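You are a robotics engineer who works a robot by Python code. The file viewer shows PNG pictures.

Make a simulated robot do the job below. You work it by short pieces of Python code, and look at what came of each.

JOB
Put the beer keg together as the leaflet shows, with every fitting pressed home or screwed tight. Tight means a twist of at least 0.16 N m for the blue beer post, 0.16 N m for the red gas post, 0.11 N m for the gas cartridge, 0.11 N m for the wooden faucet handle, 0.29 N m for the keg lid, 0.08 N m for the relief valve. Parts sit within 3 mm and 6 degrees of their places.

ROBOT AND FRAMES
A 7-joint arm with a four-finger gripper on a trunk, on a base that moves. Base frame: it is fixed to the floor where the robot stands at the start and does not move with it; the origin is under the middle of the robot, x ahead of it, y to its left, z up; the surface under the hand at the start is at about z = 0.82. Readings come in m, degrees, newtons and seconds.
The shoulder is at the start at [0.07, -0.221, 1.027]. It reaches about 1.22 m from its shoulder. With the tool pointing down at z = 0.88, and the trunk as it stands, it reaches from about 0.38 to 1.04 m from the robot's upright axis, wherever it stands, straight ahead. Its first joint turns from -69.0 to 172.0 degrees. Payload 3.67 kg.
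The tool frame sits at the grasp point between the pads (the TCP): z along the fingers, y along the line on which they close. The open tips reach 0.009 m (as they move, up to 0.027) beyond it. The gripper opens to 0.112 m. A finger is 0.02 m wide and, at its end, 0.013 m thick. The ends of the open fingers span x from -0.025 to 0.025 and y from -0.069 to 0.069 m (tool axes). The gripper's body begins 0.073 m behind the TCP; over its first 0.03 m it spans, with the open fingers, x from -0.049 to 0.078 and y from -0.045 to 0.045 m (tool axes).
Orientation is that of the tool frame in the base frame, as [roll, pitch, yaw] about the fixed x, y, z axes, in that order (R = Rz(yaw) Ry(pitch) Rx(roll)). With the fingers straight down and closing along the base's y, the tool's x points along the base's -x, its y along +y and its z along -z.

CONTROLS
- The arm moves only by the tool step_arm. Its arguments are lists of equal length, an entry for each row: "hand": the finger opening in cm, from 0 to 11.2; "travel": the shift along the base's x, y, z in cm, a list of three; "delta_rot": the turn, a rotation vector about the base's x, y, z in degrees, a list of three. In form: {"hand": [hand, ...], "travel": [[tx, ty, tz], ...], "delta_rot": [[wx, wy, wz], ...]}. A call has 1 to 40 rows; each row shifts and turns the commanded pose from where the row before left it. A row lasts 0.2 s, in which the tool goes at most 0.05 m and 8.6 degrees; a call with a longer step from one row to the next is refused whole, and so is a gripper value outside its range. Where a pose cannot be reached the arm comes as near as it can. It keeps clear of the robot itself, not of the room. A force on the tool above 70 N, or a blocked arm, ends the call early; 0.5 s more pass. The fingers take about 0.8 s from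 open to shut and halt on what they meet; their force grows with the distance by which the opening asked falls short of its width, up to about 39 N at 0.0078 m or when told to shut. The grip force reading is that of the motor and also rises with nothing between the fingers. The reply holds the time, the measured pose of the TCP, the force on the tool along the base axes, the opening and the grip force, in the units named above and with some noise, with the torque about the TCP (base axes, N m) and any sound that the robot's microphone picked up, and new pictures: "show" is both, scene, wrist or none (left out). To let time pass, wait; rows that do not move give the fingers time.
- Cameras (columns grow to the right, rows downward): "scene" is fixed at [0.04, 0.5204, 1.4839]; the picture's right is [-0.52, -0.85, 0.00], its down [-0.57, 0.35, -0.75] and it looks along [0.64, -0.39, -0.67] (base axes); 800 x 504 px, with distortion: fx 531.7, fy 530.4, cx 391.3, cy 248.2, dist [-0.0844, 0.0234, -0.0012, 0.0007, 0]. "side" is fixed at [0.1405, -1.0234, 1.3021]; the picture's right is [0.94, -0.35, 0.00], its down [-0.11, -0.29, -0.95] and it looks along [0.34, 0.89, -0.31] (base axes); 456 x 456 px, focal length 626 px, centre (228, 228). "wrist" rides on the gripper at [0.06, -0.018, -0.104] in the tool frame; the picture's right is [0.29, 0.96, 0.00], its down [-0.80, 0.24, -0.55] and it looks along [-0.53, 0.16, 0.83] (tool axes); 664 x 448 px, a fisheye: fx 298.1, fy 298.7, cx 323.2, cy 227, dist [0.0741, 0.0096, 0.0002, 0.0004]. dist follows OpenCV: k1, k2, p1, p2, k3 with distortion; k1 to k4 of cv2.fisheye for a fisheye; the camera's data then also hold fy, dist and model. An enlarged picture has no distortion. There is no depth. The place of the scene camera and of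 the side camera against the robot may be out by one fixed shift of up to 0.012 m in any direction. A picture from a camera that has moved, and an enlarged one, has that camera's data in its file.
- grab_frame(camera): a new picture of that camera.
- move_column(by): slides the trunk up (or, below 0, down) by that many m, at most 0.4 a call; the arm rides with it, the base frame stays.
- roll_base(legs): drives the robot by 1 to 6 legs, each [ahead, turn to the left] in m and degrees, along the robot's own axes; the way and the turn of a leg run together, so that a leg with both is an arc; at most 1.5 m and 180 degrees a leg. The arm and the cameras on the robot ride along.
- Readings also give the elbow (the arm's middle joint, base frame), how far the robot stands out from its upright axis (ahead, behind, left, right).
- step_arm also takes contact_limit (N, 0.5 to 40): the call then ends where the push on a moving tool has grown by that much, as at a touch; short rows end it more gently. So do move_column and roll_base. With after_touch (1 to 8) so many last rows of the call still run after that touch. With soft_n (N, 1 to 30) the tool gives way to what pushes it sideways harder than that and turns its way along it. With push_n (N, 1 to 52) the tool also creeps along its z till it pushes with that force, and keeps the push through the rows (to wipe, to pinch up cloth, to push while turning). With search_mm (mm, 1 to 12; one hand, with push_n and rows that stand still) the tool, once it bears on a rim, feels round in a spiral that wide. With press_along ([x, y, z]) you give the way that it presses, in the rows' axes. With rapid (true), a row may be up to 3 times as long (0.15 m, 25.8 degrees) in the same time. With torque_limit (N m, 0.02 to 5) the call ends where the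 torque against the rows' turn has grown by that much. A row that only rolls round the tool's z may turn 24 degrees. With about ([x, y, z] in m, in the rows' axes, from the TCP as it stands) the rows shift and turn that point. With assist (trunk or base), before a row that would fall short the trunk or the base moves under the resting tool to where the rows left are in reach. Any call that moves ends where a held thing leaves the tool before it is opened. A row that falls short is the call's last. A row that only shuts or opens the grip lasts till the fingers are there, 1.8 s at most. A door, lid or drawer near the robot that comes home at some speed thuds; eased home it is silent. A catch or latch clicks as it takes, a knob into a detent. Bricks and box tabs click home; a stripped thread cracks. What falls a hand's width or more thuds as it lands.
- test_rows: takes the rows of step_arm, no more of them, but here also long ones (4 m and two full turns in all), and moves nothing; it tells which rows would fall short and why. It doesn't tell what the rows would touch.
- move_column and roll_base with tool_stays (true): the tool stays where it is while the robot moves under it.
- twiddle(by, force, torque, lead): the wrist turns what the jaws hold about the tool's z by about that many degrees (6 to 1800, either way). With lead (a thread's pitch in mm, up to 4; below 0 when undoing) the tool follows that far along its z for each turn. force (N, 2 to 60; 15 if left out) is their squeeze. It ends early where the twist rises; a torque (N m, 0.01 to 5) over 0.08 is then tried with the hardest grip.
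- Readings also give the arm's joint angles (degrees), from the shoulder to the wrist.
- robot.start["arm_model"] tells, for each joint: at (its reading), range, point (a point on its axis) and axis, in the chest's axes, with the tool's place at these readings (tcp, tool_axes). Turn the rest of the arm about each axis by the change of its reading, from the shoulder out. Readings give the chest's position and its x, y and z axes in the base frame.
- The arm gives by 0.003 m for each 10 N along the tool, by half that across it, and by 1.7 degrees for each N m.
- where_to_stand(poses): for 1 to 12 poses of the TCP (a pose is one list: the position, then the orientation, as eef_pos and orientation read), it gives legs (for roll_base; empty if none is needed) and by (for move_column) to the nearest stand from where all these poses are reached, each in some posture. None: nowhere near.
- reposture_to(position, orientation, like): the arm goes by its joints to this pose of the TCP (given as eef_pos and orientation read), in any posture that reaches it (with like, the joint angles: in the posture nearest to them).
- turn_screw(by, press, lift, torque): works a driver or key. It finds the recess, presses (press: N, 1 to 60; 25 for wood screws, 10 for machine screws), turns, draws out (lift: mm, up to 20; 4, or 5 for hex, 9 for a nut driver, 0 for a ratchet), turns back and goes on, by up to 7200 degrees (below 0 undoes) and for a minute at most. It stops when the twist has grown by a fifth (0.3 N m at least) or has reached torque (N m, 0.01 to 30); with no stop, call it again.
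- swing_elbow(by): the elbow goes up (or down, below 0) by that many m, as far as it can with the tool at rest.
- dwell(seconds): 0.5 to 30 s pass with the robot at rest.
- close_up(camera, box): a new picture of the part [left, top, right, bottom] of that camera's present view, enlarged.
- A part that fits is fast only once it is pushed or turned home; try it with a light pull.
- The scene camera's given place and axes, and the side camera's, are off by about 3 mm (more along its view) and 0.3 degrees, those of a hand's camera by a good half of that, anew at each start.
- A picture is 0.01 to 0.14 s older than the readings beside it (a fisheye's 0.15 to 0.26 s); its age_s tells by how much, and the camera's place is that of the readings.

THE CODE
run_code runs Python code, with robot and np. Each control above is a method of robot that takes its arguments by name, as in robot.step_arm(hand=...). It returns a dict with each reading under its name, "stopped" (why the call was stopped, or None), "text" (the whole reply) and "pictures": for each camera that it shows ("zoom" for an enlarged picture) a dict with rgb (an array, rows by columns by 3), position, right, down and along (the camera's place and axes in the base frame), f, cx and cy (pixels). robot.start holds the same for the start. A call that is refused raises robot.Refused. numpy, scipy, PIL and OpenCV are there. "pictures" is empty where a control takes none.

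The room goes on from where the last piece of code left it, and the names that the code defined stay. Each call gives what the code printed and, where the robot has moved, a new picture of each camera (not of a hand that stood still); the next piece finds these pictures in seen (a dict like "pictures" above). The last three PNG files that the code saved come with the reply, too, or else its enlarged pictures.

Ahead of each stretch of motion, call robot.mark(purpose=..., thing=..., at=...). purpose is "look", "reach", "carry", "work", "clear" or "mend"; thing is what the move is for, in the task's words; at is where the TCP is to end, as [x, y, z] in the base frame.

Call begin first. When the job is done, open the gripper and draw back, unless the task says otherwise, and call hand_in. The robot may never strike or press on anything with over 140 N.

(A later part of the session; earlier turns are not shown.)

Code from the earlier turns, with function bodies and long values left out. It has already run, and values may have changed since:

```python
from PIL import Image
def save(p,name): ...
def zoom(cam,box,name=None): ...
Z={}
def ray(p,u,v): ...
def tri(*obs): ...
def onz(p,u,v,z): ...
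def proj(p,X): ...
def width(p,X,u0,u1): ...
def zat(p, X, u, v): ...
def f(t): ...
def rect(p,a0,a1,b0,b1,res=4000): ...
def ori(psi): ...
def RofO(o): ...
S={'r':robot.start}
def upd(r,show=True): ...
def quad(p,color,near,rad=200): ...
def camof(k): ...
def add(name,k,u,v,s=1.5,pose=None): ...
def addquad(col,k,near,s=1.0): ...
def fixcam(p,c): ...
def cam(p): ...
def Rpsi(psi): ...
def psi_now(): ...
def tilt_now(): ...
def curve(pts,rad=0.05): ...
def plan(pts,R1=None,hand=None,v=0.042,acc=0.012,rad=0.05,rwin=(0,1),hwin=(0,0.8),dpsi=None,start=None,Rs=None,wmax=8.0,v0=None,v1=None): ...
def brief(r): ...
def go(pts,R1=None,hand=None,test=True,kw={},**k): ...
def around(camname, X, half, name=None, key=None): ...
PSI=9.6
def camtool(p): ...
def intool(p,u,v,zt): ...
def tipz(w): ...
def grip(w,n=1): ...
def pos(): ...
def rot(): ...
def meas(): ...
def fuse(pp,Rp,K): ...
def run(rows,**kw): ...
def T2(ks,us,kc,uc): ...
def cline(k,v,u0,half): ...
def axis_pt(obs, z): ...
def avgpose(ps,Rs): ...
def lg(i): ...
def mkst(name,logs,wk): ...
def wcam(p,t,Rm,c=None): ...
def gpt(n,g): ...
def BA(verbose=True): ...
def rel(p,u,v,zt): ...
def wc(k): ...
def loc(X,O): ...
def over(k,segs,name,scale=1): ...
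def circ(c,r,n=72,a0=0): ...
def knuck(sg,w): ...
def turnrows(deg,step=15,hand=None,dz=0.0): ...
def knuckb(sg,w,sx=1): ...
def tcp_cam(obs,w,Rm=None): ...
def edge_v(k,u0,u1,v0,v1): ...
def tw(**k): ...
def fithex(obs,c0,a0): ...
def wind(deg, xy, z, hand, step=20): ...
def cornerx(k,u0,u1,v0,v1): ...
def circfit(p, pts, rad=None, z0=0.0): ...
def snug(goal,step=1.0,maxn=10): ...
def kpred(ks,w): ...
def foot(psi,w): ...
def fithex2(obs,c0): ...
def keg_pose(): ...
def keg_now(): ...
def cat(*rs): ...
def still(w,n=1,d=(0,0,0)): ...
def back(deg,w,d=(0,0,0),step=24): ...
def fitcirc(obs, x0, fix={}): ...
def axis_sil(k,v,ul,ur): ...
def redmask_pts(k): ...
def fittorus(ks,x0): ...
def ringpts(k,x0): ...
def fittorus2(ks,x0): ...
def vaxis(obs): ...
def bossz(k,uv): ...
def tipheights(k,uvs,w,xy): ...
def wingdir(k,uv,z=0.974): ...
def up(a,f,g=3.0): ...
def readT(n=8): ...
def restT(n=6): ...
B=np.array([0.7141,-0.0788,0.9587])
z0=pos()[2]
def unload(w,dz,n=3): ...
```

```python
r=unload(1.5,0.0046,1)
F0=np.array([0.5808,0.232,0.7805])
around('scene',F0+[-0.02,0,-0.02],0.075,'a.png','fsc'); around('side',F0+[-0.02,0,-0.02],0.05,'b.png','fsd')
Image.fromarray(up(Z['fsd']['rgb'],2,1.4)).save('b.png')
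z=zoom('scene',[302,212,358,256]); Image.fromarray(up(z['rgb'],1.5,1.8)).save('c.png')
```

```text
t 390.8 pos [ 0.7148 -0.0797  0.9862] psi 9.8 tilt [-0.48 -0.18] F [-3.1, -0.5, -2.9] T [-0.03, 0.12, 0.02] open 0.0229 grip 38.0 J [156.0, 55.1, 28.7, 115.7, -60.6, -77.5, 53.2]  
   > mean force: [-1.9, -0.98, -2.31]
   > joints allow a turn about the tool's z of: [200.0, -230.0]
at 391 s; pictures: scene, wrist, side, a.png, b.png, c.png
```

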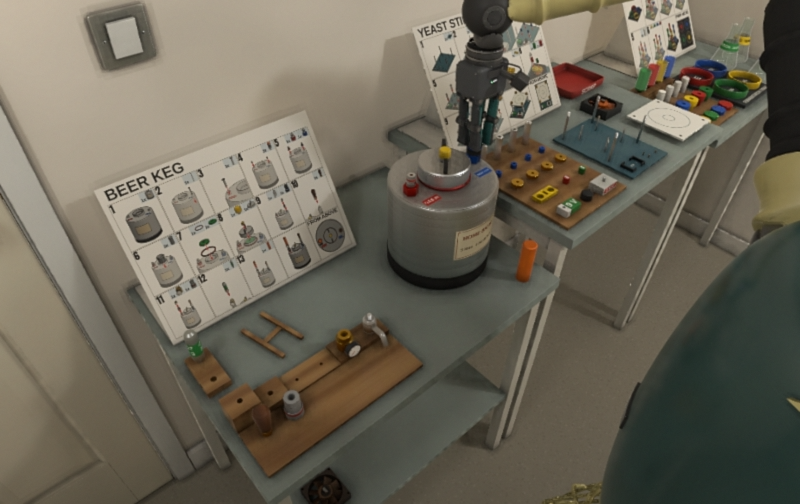

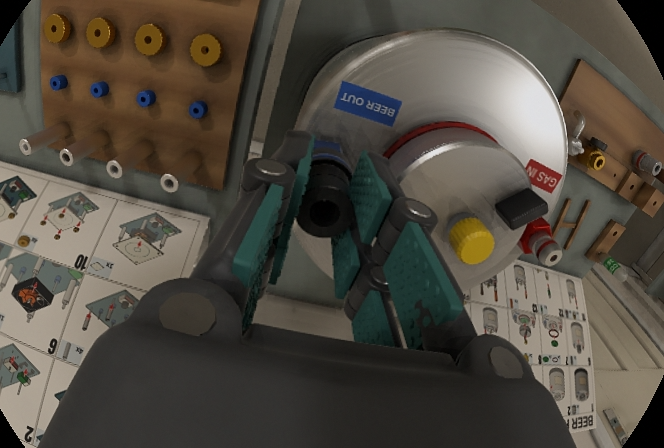

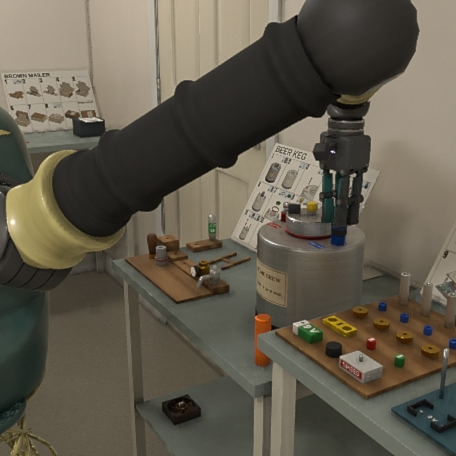

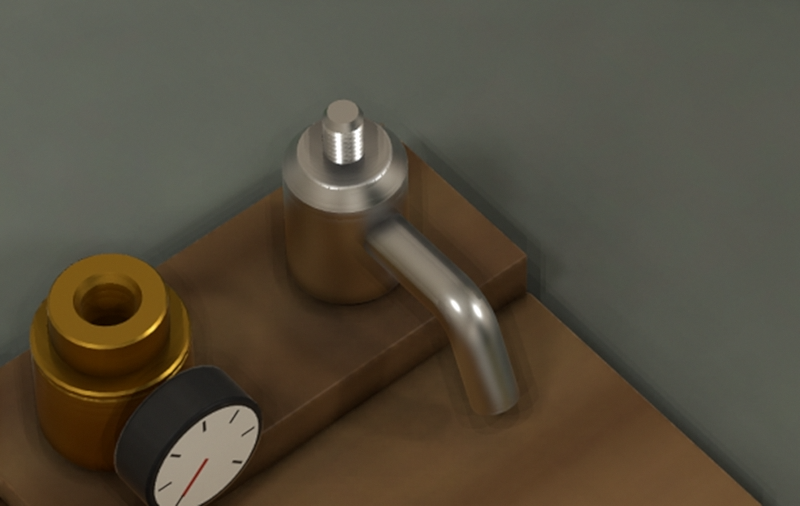

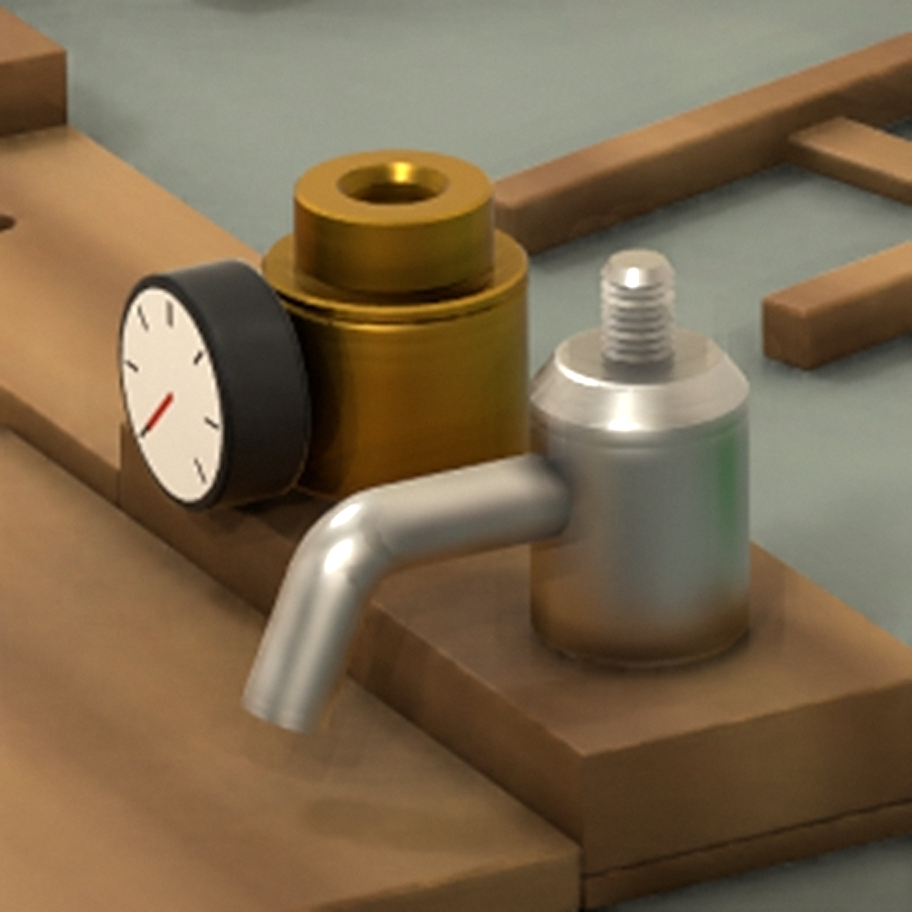

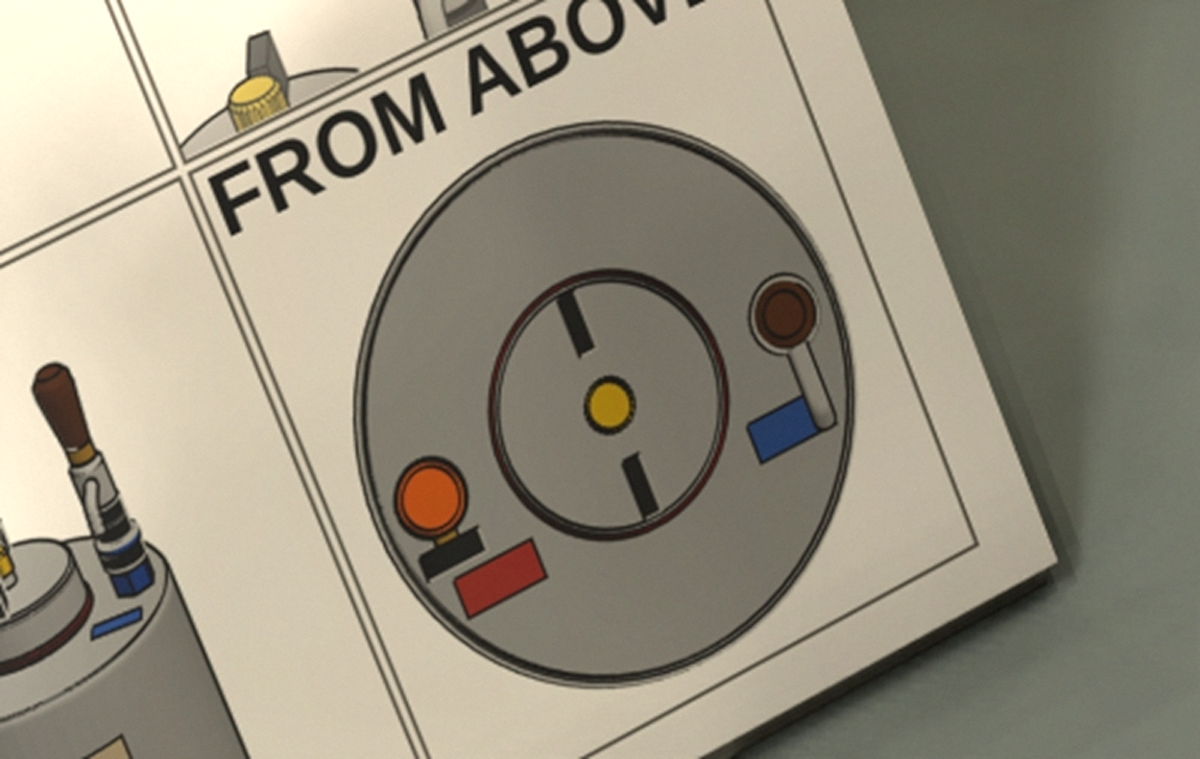

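```python
h=lambda u,v:((u+0.5)/2-0.5,(v+0.5)/2-0.5)
c=vaxis([('fsd',250,h(531,0)[0],h(749,0)[0]),('fsc',185,283,409)]); print('axis',c)
print('stud',T2('fsd',h(637,259),'fsc',(342,111)))
X=np.r_[c,0.76]; dn=(cam('fsd')['position']-X)[:2]; dn/=np.linalg.norm(dn)
for nm,r_,uv in (('topflat',0.009,(637,383)),('chamfer',0.012,(638,428)),('bottom',0.012,(640,664))):
    print(nm,zat(cam('fsd'),X+np.r_[dn*r_,0],*h(*uv)))
for a,b in (((281,716),(496,403)),((349,535),(468,314))):
    Y,e=T2('fsd',h(*a),'fsc',b); d=Y[:2]-c; print(Y,e,np.degrees(np.arctan2(d[1],d[0]))+180,np.linalg.norm(d))
sp=lambda hd:[np.r_[c+r_*np.array([np.cos(np.radians(hd)),np.sin(np.radians(hd))]),z] for r_,z in ((0.012,0.7552),(0.034,0.7552),(0.0445,0.739))]
over('fsc',[np.array(sp(189.6))]+[circ(np.r_[c,z],0.012) for z in (0.7375,0.7645)],'a.png',1.5)
over('fsd',[np.array(sp(189.6))]+[circ(np.r_[c,z],0.012) for z in (0.7375,0.7645)],'b.png',2)
```

```text
axis [0.5812 0.232 ]
stud (array([0.5812, 0.2322, 0.7805]), np.float64(0.04))
topflat 0.769805392390246
chamfer 0.7658086637060143
bottom 0.7382842114651811
[0.5374 0.2249 0.7363] 0.36 9.123822743322677 0.04442515722823
[0.5455 0.2262 0.7554] 0.64 9.17584523426612 0.03617262119540833
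at 391 s; pictures: a.png, b.png
```

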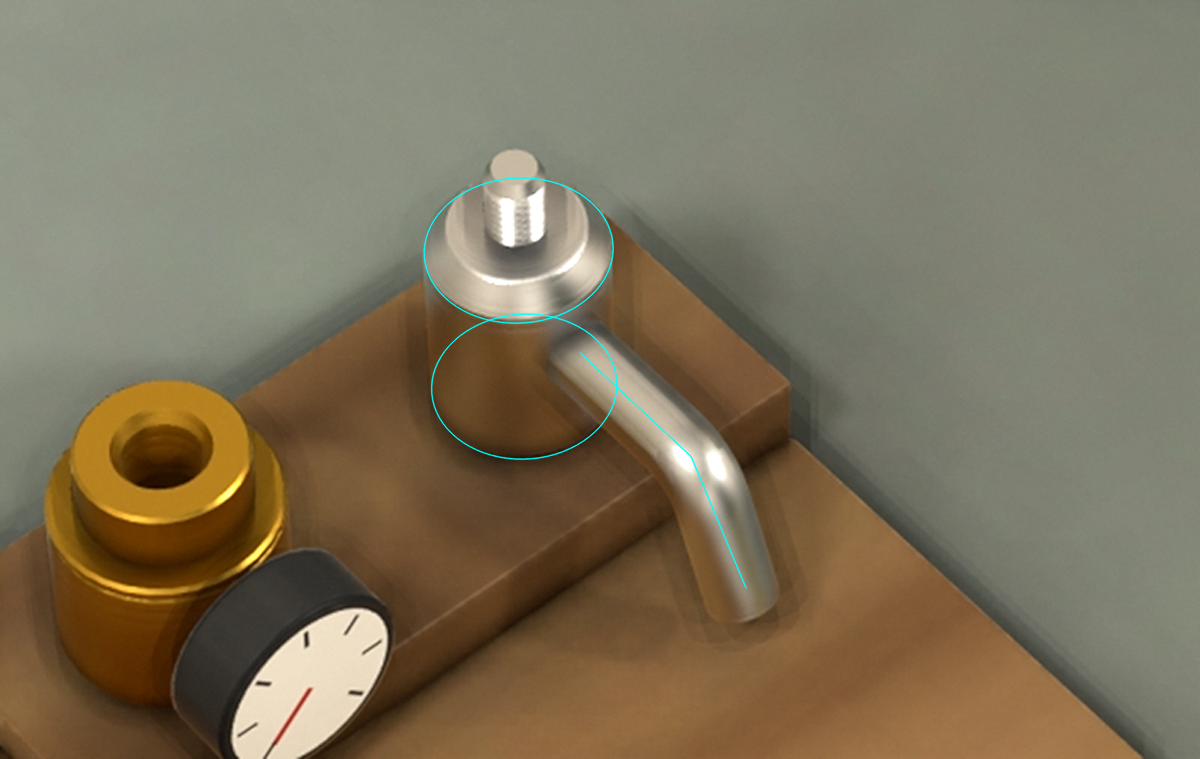

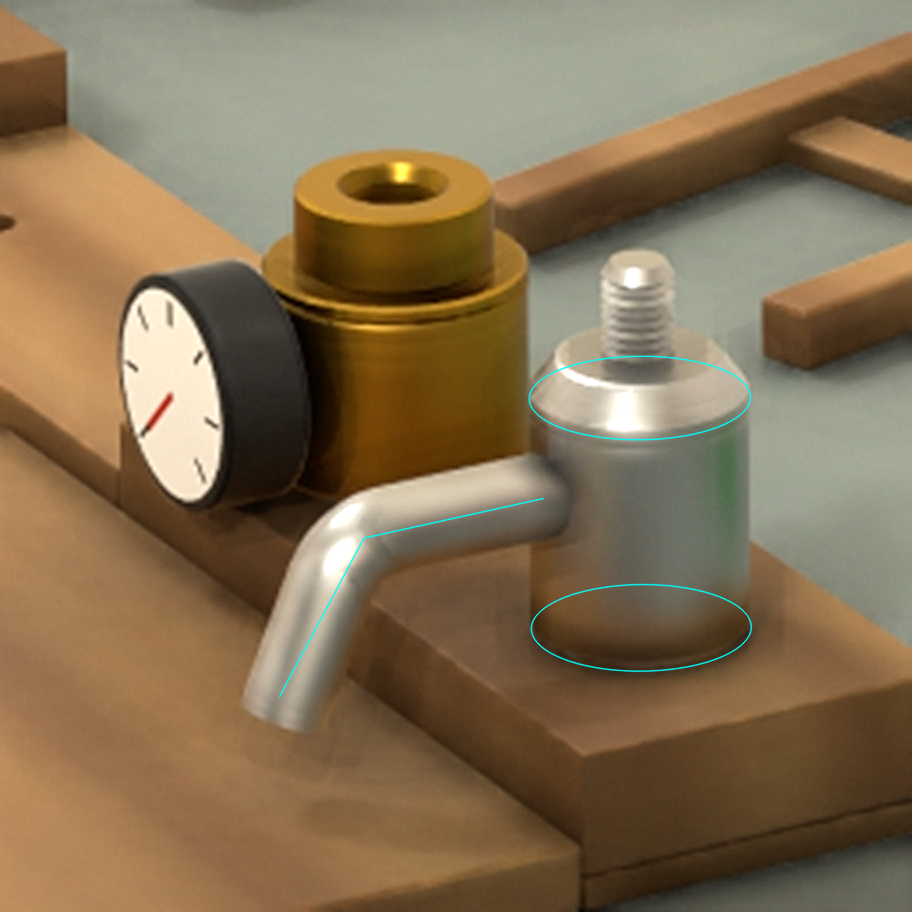

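```python
robot.mark(purpose='clear',thing='black beer coupler',at=[0.714,-0.079,1.04])
r=run(still(3.5,1)); S['p'],S['R']=meas()
robot.mark(purpose='reach',thing='faucet',at=[0.582,0.232,0.772])
p=pos()
r=go([(p[0],p[1],1.06),(0.61,0.09,1.05),(0.5822,0.232,0.93),(0.5822,0.232,0.815)],Rpsi(PSI),3.5)
around('scene',(0.5812,0.232,0.79),0.075,'a.png','sc'); around('side',(0.5812,0.232,0.79),0.06,'b.png','sd')
Z['w']=robot.grab_frame(camera='wrist')['pictures']['wrist']
kpred(['sc','sd'],0.035)
```

```text
t 391.5 pos [ 0.713  -0.0792  0.988 ] psi 9.8 tilt [-0.31 -0.13] F [-0.5, 0.3, 0.0] T [0.01, 0.02, 0.0] open 0.0345 grip 0.2 J [156.4, 55.3, 28.6, 116.0, -61.1, -77.1, 53.4]  
   > mean force: [-0.83, -0.42, -0.67]
   > joints allow a turn about the tool's z of: [200.0, -230.0]
   est [ 0.7142 -0.0795  0.9866] innov mm [-1.6  0.4  1.9] deg [ 0.22 -0.67  0.1 ]
t 395.1 pos [0.5821 0.2335 0.8166] psi 9.5 tilt [-0.09 -0.01] F [-0.4, -0.3, -0.7] T [-0.04, 0.01, 0.03] open 0.0345 grip 0.0 J [133.4, 17.4, 38.9, 116.7, -57.5, -46.7, 82.1]  
   > joints allow a turn about the tool's z of: [140.0, -260.0]
   est [0.5822 0.2327 0.8157] innov mm [-0.1  1.5  1.6] deg [-0.03  0.2  -0.3 ]
   rows 16 err mm [-0.   0.7  0.7]
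sc {(1, 1): [343.0, 239.0], (1, -1): [168.0, 77.0], (-1, 1): [610.0, 73.0], (-1, -1): [432.0, -79.0]}
sd {(1, 1): [90.0, 37.0], (1, -1): [258.0, 7.0], (-1, 1): [201.0, 105.0], (-1, -1): [372.0, 72.0]}
at 395 s; pictures: scene, wrist, side, a.png, b.png
```

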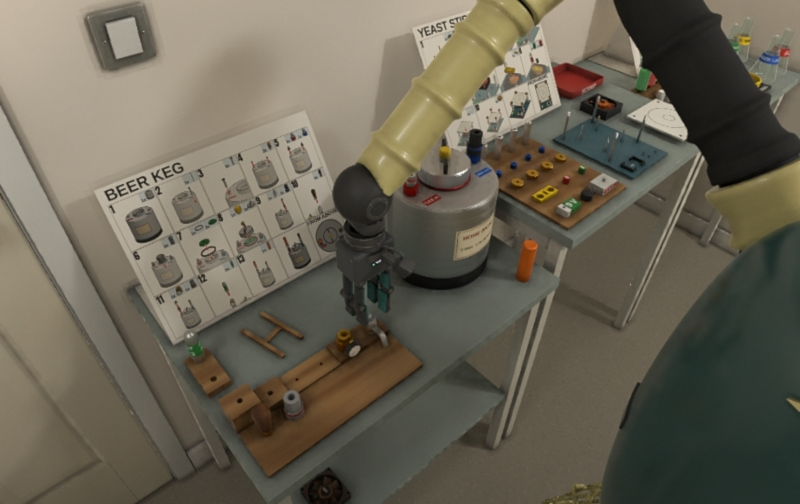

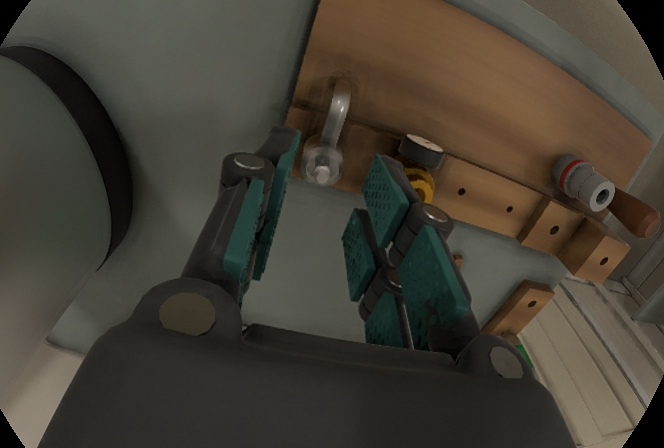

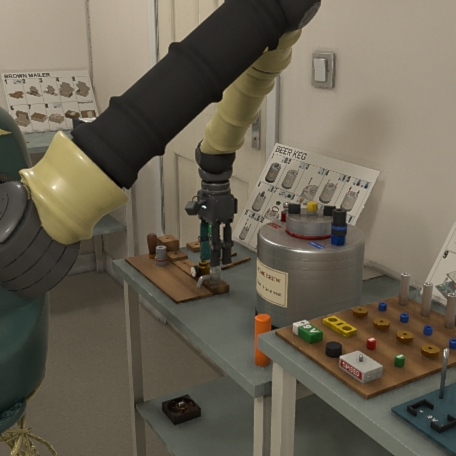

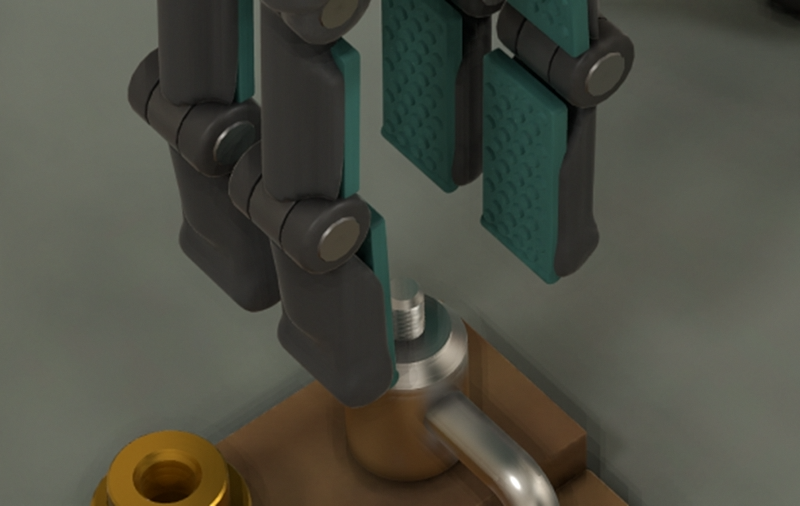

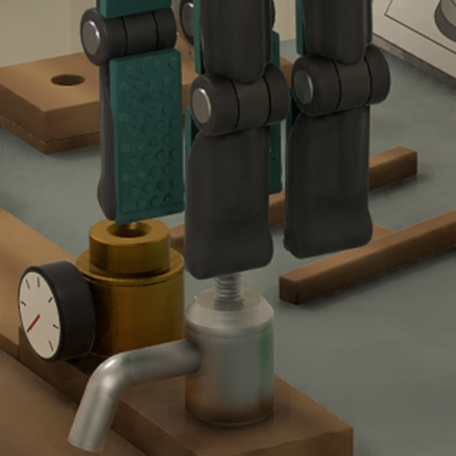

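```python
t,e=tcp_cam([('sc',1,(339,239)),('sc',-1,(604,74)),('sd',1,(91,37)),('sd',-1,(202,105))],0.0345); print(t,e,(t-pos())*1000)
d=np.array([0.5812,0.232,0.7715])-t; print(d*1000); assert np.abs(d[:2]).max()<0.004
r=go([pos()+[d[0],d[1],-0.012],pos()+d],Rpsi(PSI-0.3),3.2,rad=0.01)
r=run(still(1.4,1))
around('scene',(0.5712,0.232,0.76),0.07,'a.png','sc'); around('side',(0.5712,0.232,0.76),0.05,'b.png','sd')
```

```text
[0.5827 0.2334 0.8155] [-0.  -0.2 -0.1 -0.1  0.3  0.5 -0.7 -0.1] [ 0.5464  0.7446 -0.2651]
[ -1.5019  -1.4201 -43.9538]
t 396.1 pos [0.5808 0.2304 0.7699] psi 9.3 tilt [-0.05 -0.01] F [-0.3, -1.0, 0.8] T [0.05, -0.04, -0.03] open 0.0314 grip 0.0 J [130.6, 15.4, 36.5, 116.9, -60.6, -42.4, 84.3]  
   > joints allow a turn about the tool's z of: [140.0, -260.0]
   est [0.5807 0.231  0.7713] innov mm [ 0.1 -0.9 -1.9] deg [-0.03  0.2  -0.  ]
   rows 3 err mm [ 0.  -0.2 -0.5]
t 396.8 pos [0.5813 0.2302 0.7713] psi 9.3 tilt [-0.09  0.01] F [0.5, 0.7, 0.4] T [0.02, 0.05, 0.02] open 0.0209 grip 31.5 J [130.6, 15.5, 36.6, 116.9, -60.5, -42.4, 84.3]  
   > mean force: [-0.51, 0.02, 0.61]
   > joints allow a turn about the tool's z of: [140.0, -260.0]
   est [0.5808 0.2308 0.7713] innov mm [ 0.6 -0.8  0. ] deg [ 0.07  0.16 -0.  ]
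at 397 s; pictures: scene, wrist, side, a.png, b.png
```

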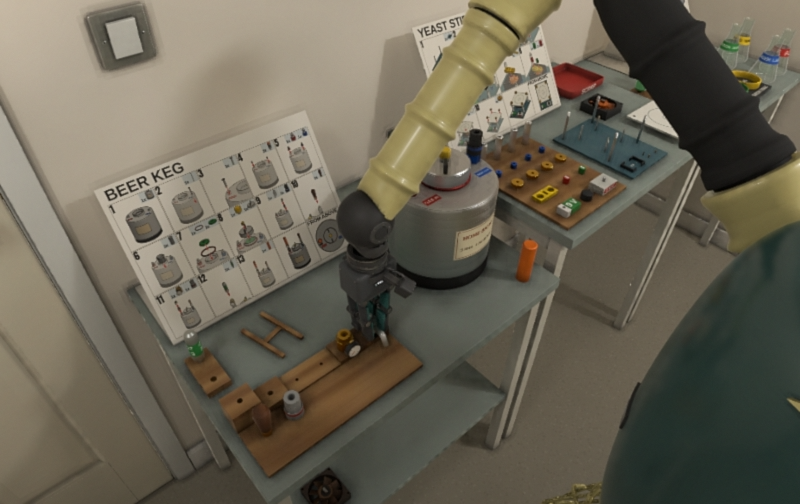

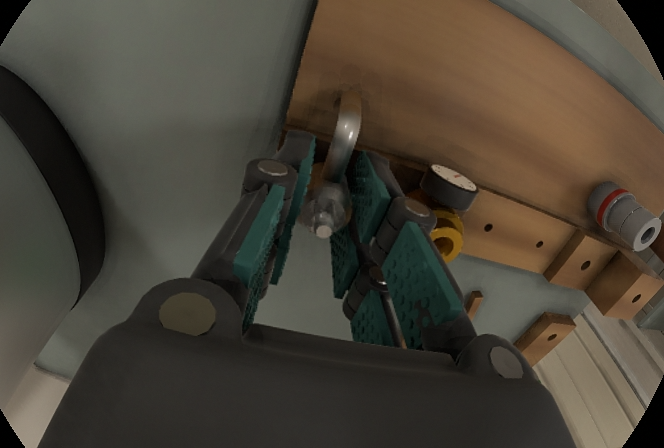

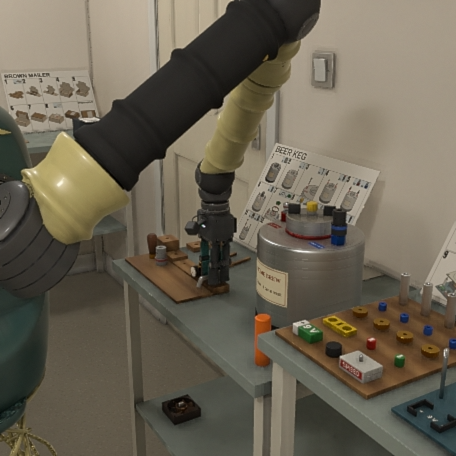

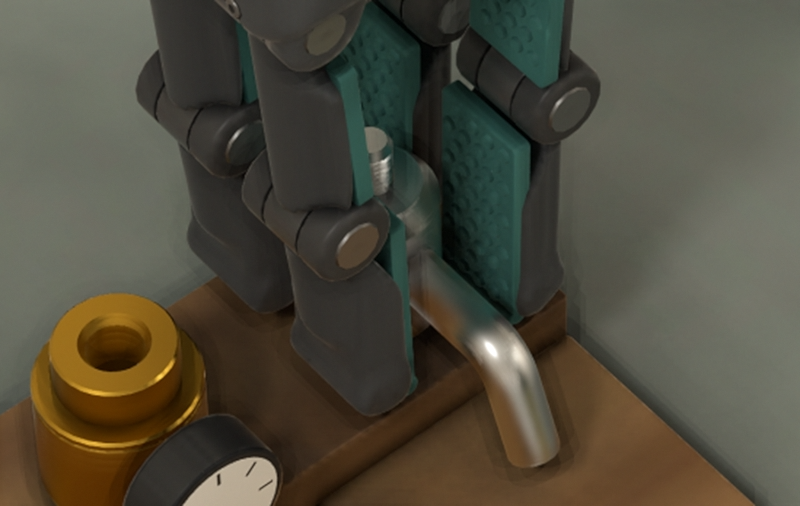

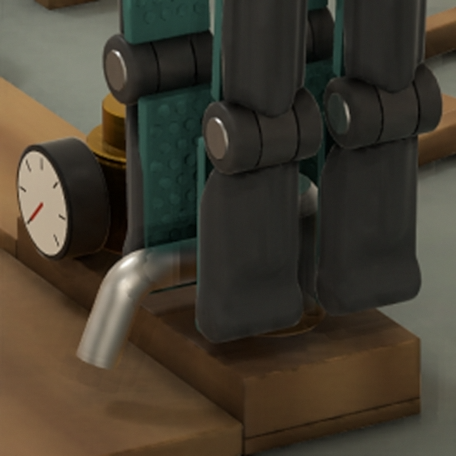

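```python
robot.mark(purpose='carry',thing='faucet',at=[0.714,-0.0788,1.019])
p=pos()
r=go([(p[0],p[1],0.93),(0.61,0.09,1.08),(0.7136,-0.0792,1.09),(0.7136,-0.0792,1.044)],Rpsi(PSI),v0=0.004)
around('scene',B+[0,0,0.04],0.06,'a.png','sc'); around('side',B+[0,0,0.035],0.045,'b.png','sd')
Image.fromarray(up(Z['sd']['rgb'],2,1.8)).save('b.png'); Image.fromarray(up(Z['sc']['rgb'],1.5,1.8)).save('a.png')
```

```text
t 400.7 pos [ 0.7132 -0.0802  1.0448] psi 9.6 tilt [0.04 0.01] F [-1.0, -0.4, -1.0] T [0.01, -0.01, 0.0] open 0.0209 grip 31.0 J [156.4, 56.6, 35.1, 113.0, -59.4, -84.6, 53.8]  
   > joints allow a turn about the tool's z of: [190.0, -230.0]
   est [ 0.7134 -0.0796  1.0444] innov mm [-0.4 -1.   0.8] deg [ 0.02 -0.1  -0.1 ]
   rows 17 err mm [-0.2 -0.4  0.4]
at 401 s; pictures: scene, wrist, side, b.png, a.png
```

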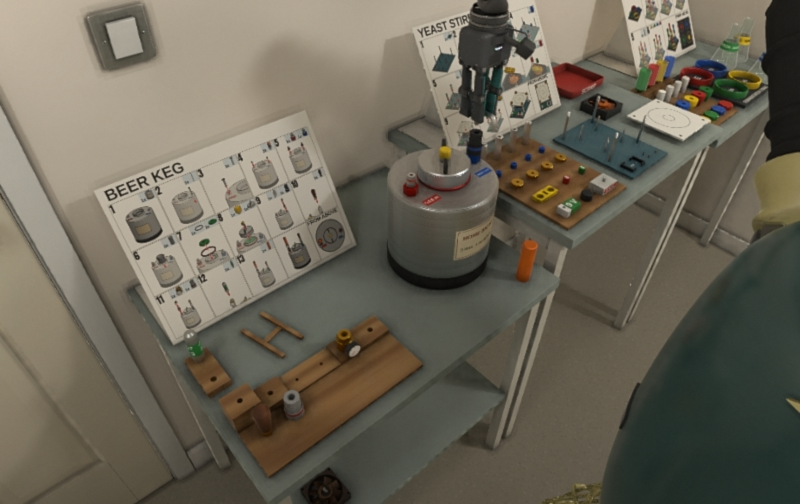

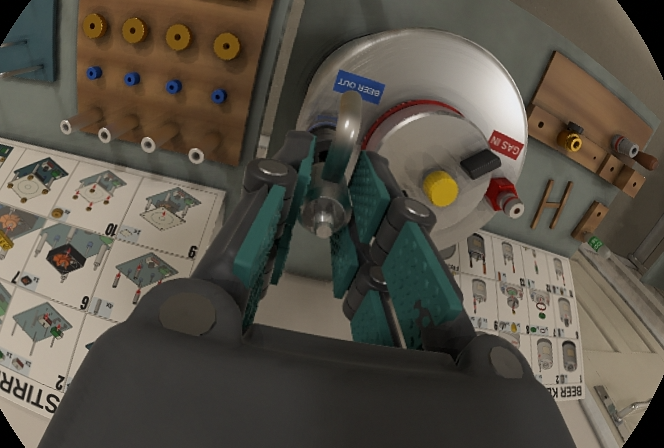

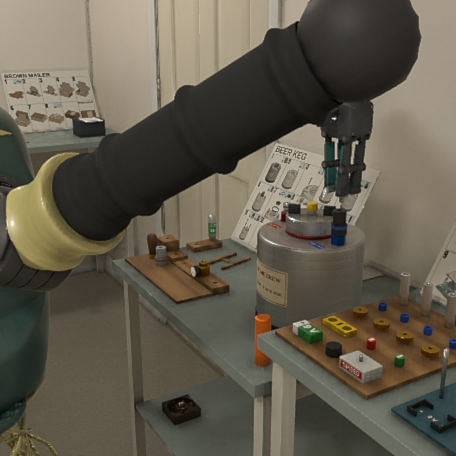

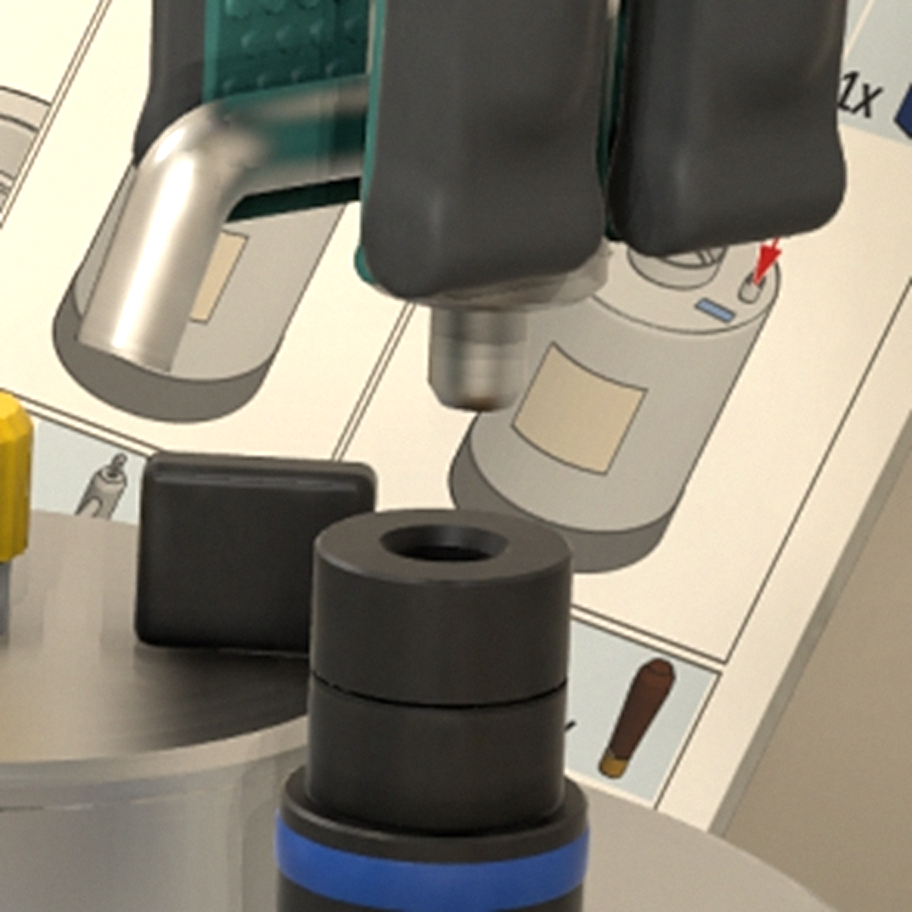

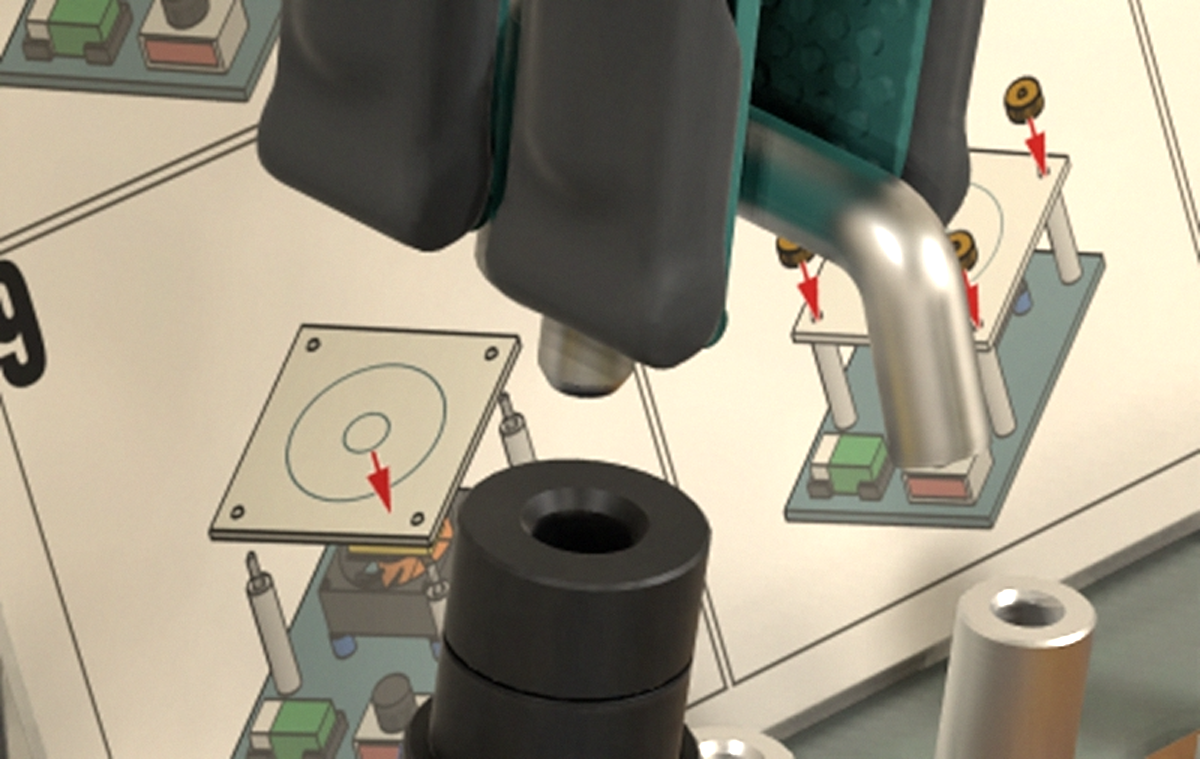

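```python
g=lambda u,v:((u+0.5)/1.5-0.5,(v+0.5)/1.5-0.5)
H,e=T2('sd',h(444,543),'sc',g(585,519)); print('hole',H,e)
q=vaxis([('sd',h(0,600)[1],h(313,0)[0],h(570.5,0)[0]),('sc',g(0,570)[1],g(452,0)[0],g(705,0)[0])]); print('coupler',q)
St,e=T2('sd',h(475,402),'sc',g(585,378)); print('stem tip',St,e,(H-St)*1000)
Y,e=T2('sd',h(126,358),'sc',g(937,443)); d=Y[:2]-St[:2]; print(Y,e,np.degrees(np.arctan2(d[1],d[0]))+180,np.linalg.norm(d))
try: keg_now()
except Exception as ex_: print(ex_)
over('sd',[circ(St+[0,0,0.002],0.0045),circ(St,0.003),circ(H,0.006),circ(H,0.012)],'b.png',2)
over('sc',[circ(St+[0,0,0.002],0.0045),circ(St,0.003),circ(H,0.006),circ(H,0.012)],'a.png',1.5)
```

```text
hole [ 0.7132 -0.0789  0.9845] 0.02
coupler [ 0.7133 -0.079 ]
stem tip [ 0.7158 -0.079   0.9987] 0.04 [ -2.5469   0.0703 -14.138 ]
[ 0.673  -0.0862  1.0095] 0.4 9.58608894980975 0.043370550353826344
keg turned 0.02 beer [ 0.7141 -0.0789  0.9336] gas [0.6863 0.0829 0.9332]
at 401 s; pictures: b.png, a.png
```

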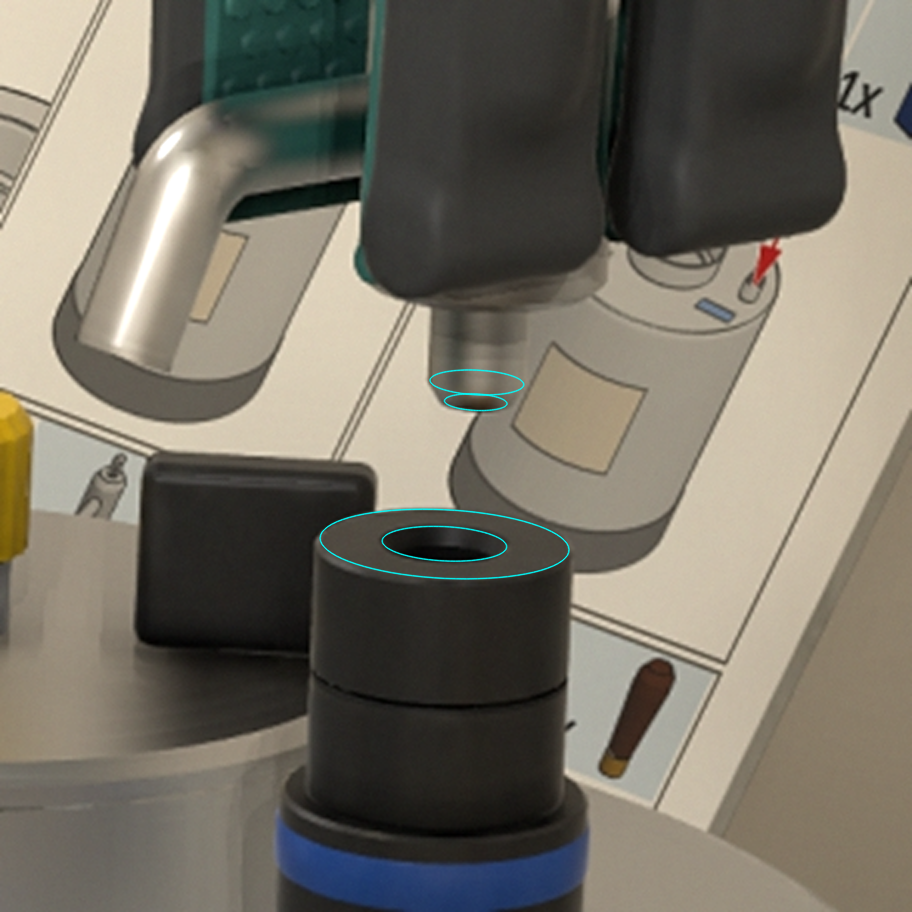

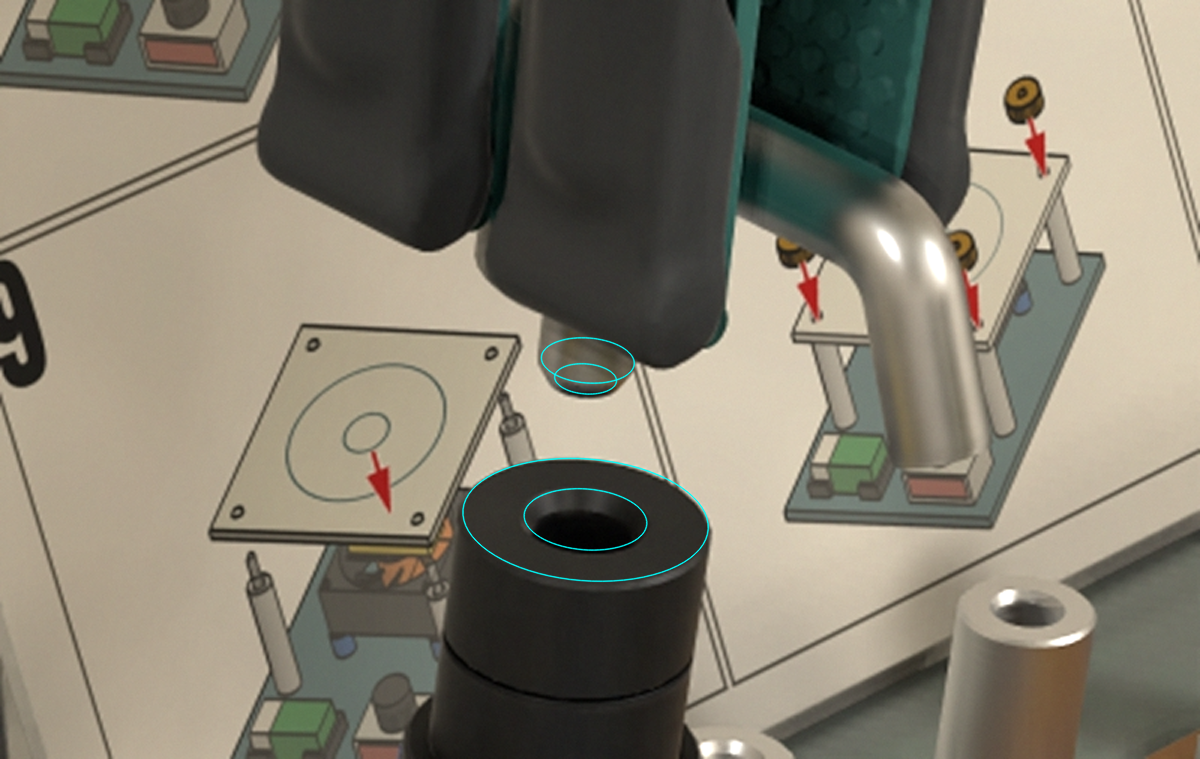

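```python
z0=pos()[2]
rows=cat(still(1.4,2,(-0.0024,0.0,-0.008)),still(1.4,5,(0,0,-0.017)))
r=run(rows,contact_limit=5); print('down',(z0-pos()[2])*1000)
around('side',B+[0,0,0.025],0.045,'b.png','sd'); Image.fromarray(up(Z['sd']['rgb'],2,1.8)).save('b.png')
```

```text
t 402.6 pos [ 0.7116 -0.0797  1.0197] psi 9.5 tilt [0.05 0.03] F [0.1, -0.7, -1.1] T [0.04, 0.02, 0.0] open 0.0209 grip 31.0 J [155.1, 57.6, 34.6, 114.7, -61.3, -82.8, 54.8]  
   > joints allow a turn about the tool's z of: [190.0, -230.0]
   est [ 0.7112 -0.0797  1.0194] innov mm [ 0.6 -0.1  0.3] deg [ 0.11 -0.04 -0.05]
down 24.915000859375034
at 403 s; pictures: scene, wrist, side, b.png
```

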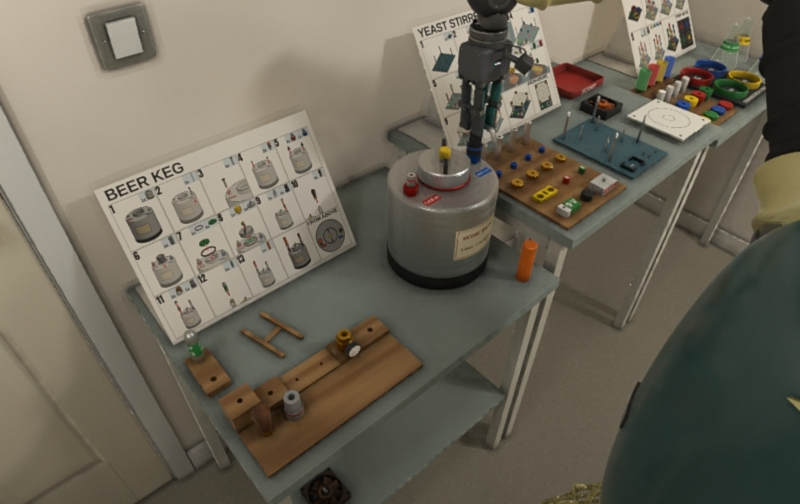

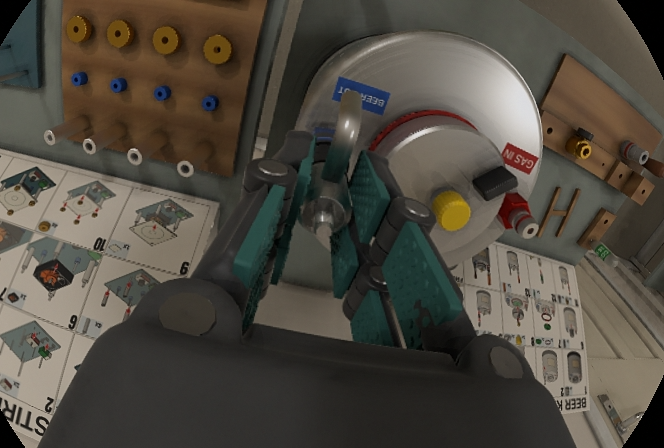

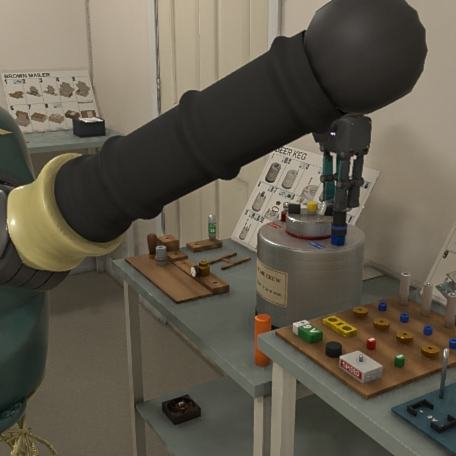

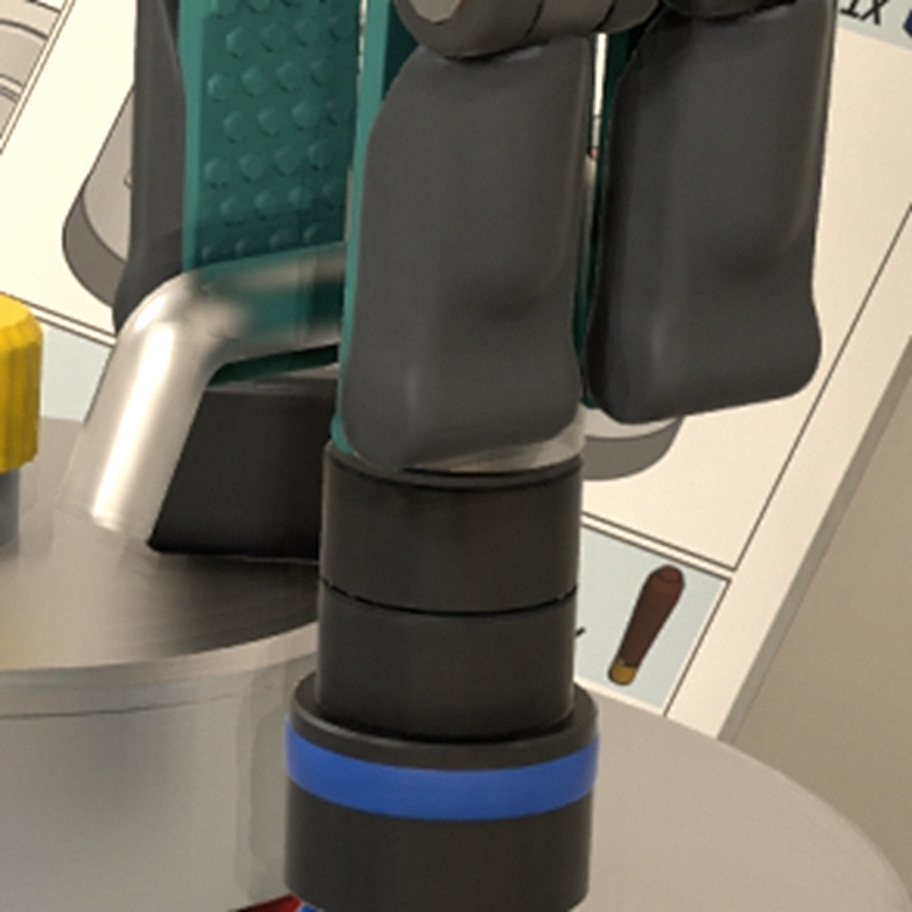

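```python
robot.mark(purpose='work',thing='faucet',at=[0.7115,-0.0797,1.018])
r=run(still(1.3,8),push_n=28); print('down',(z0-meas()[0][2])*1000)
around('side',B+[0,0,0.025],0.045,'b.png','sd'); Image.fromarray(up(Z['sd']['rgb'],2,1.8)).save('b.png')
```

```text
t 405.0 pos [ 0.7114 -0.0785  1.0177] psi 9.4 tilt [ 0.42 -0.01] F [1.2, -2.5, 27.3] T [-0.13, -0.05, 0.0] open 0.0209 grip 38.3 J [155.1, 57.4, 34.3, 114.9, -61.6, -82.3, 54.9]  
   > mean force: [0.97, -2.22, 26.39]
   > joints allow a turn about the tool's z of: [190.0, -230.0]
   > heard: snap
   est [ 0.7114 -0.0787  1.018 ] innov mm [ 0.2  1.2 -1.7] deg [-0.05 -0.46 -0.14]
down 26.660003437499967
at 405 s; pictures: scene, wrist, side, b.png
```

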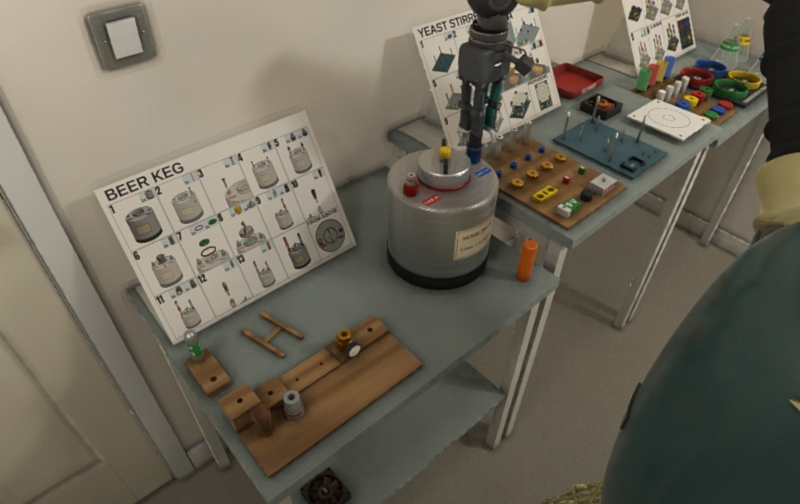

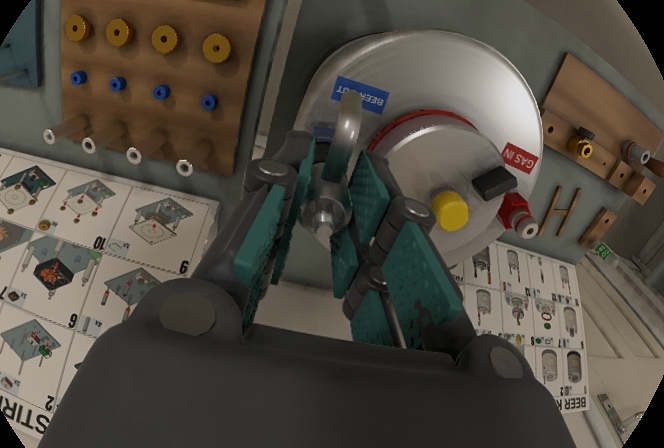

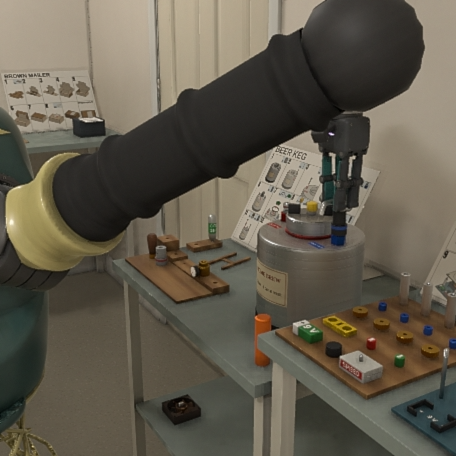

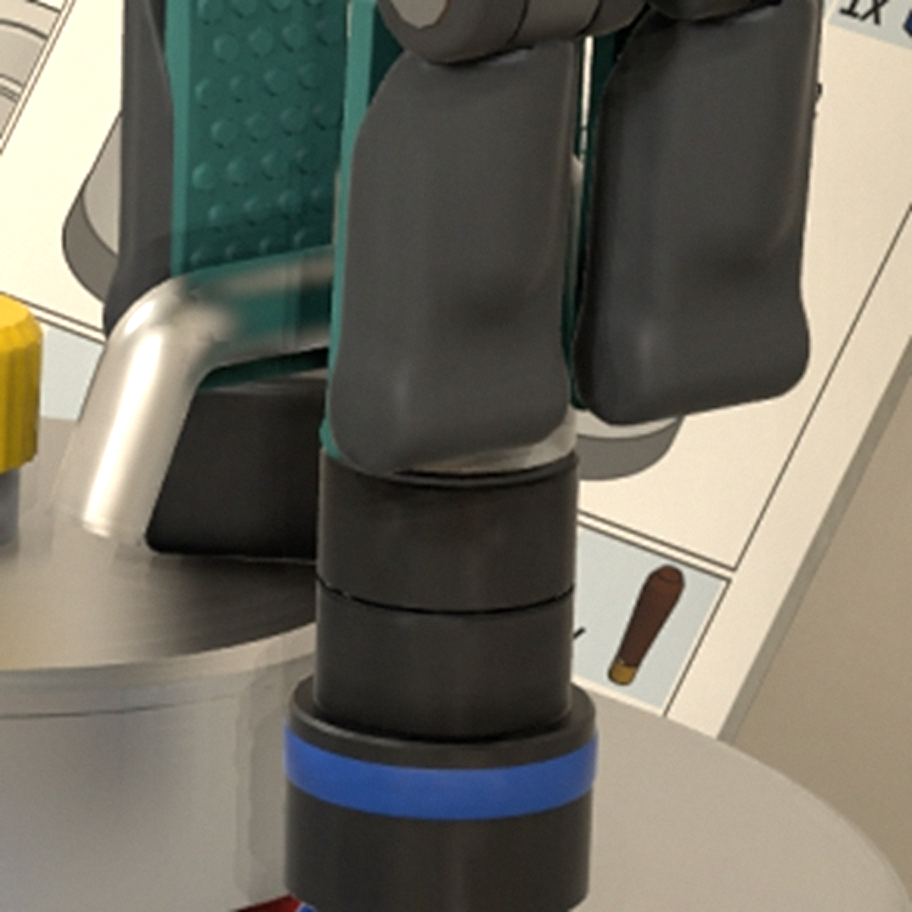

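```python
r=unload(1.3,0.0137)
H0=np.array([0.492,0.467,0.7907])
around('scene',H0+[0,-0.01,-0.03],0.10,None,'hsc'); around('side',H0+[0,-0.01,-0.03],0.06,None,'hsd')
Image.fromarray(up(Z['hsd']['rgb'],2,1.6)).save('b.png'); Image.fromarray(up(Z['hsc']['rgb'],1.5,1.6)).save('a.png')
```

```text
t 406.1 pos [ 0.7114 -0.0789  1.0177] psi 9.4 tilt [0.07 0.21] F [1.5, 1.7, -5.1] T [0.05, -0.01, 0.0] open 0.0209 grip 38.4 J [155.4, 57.3, 34.0, 114.7, -61.0, -82.4, 54.7]  
   > mean force: [1.24, -0.32, -4.9]
   > joints allow a turn about the tool's z of: [190.0, -230.0]
at 406 s; pictures: scene, wrist, side, b.png, a.png
```

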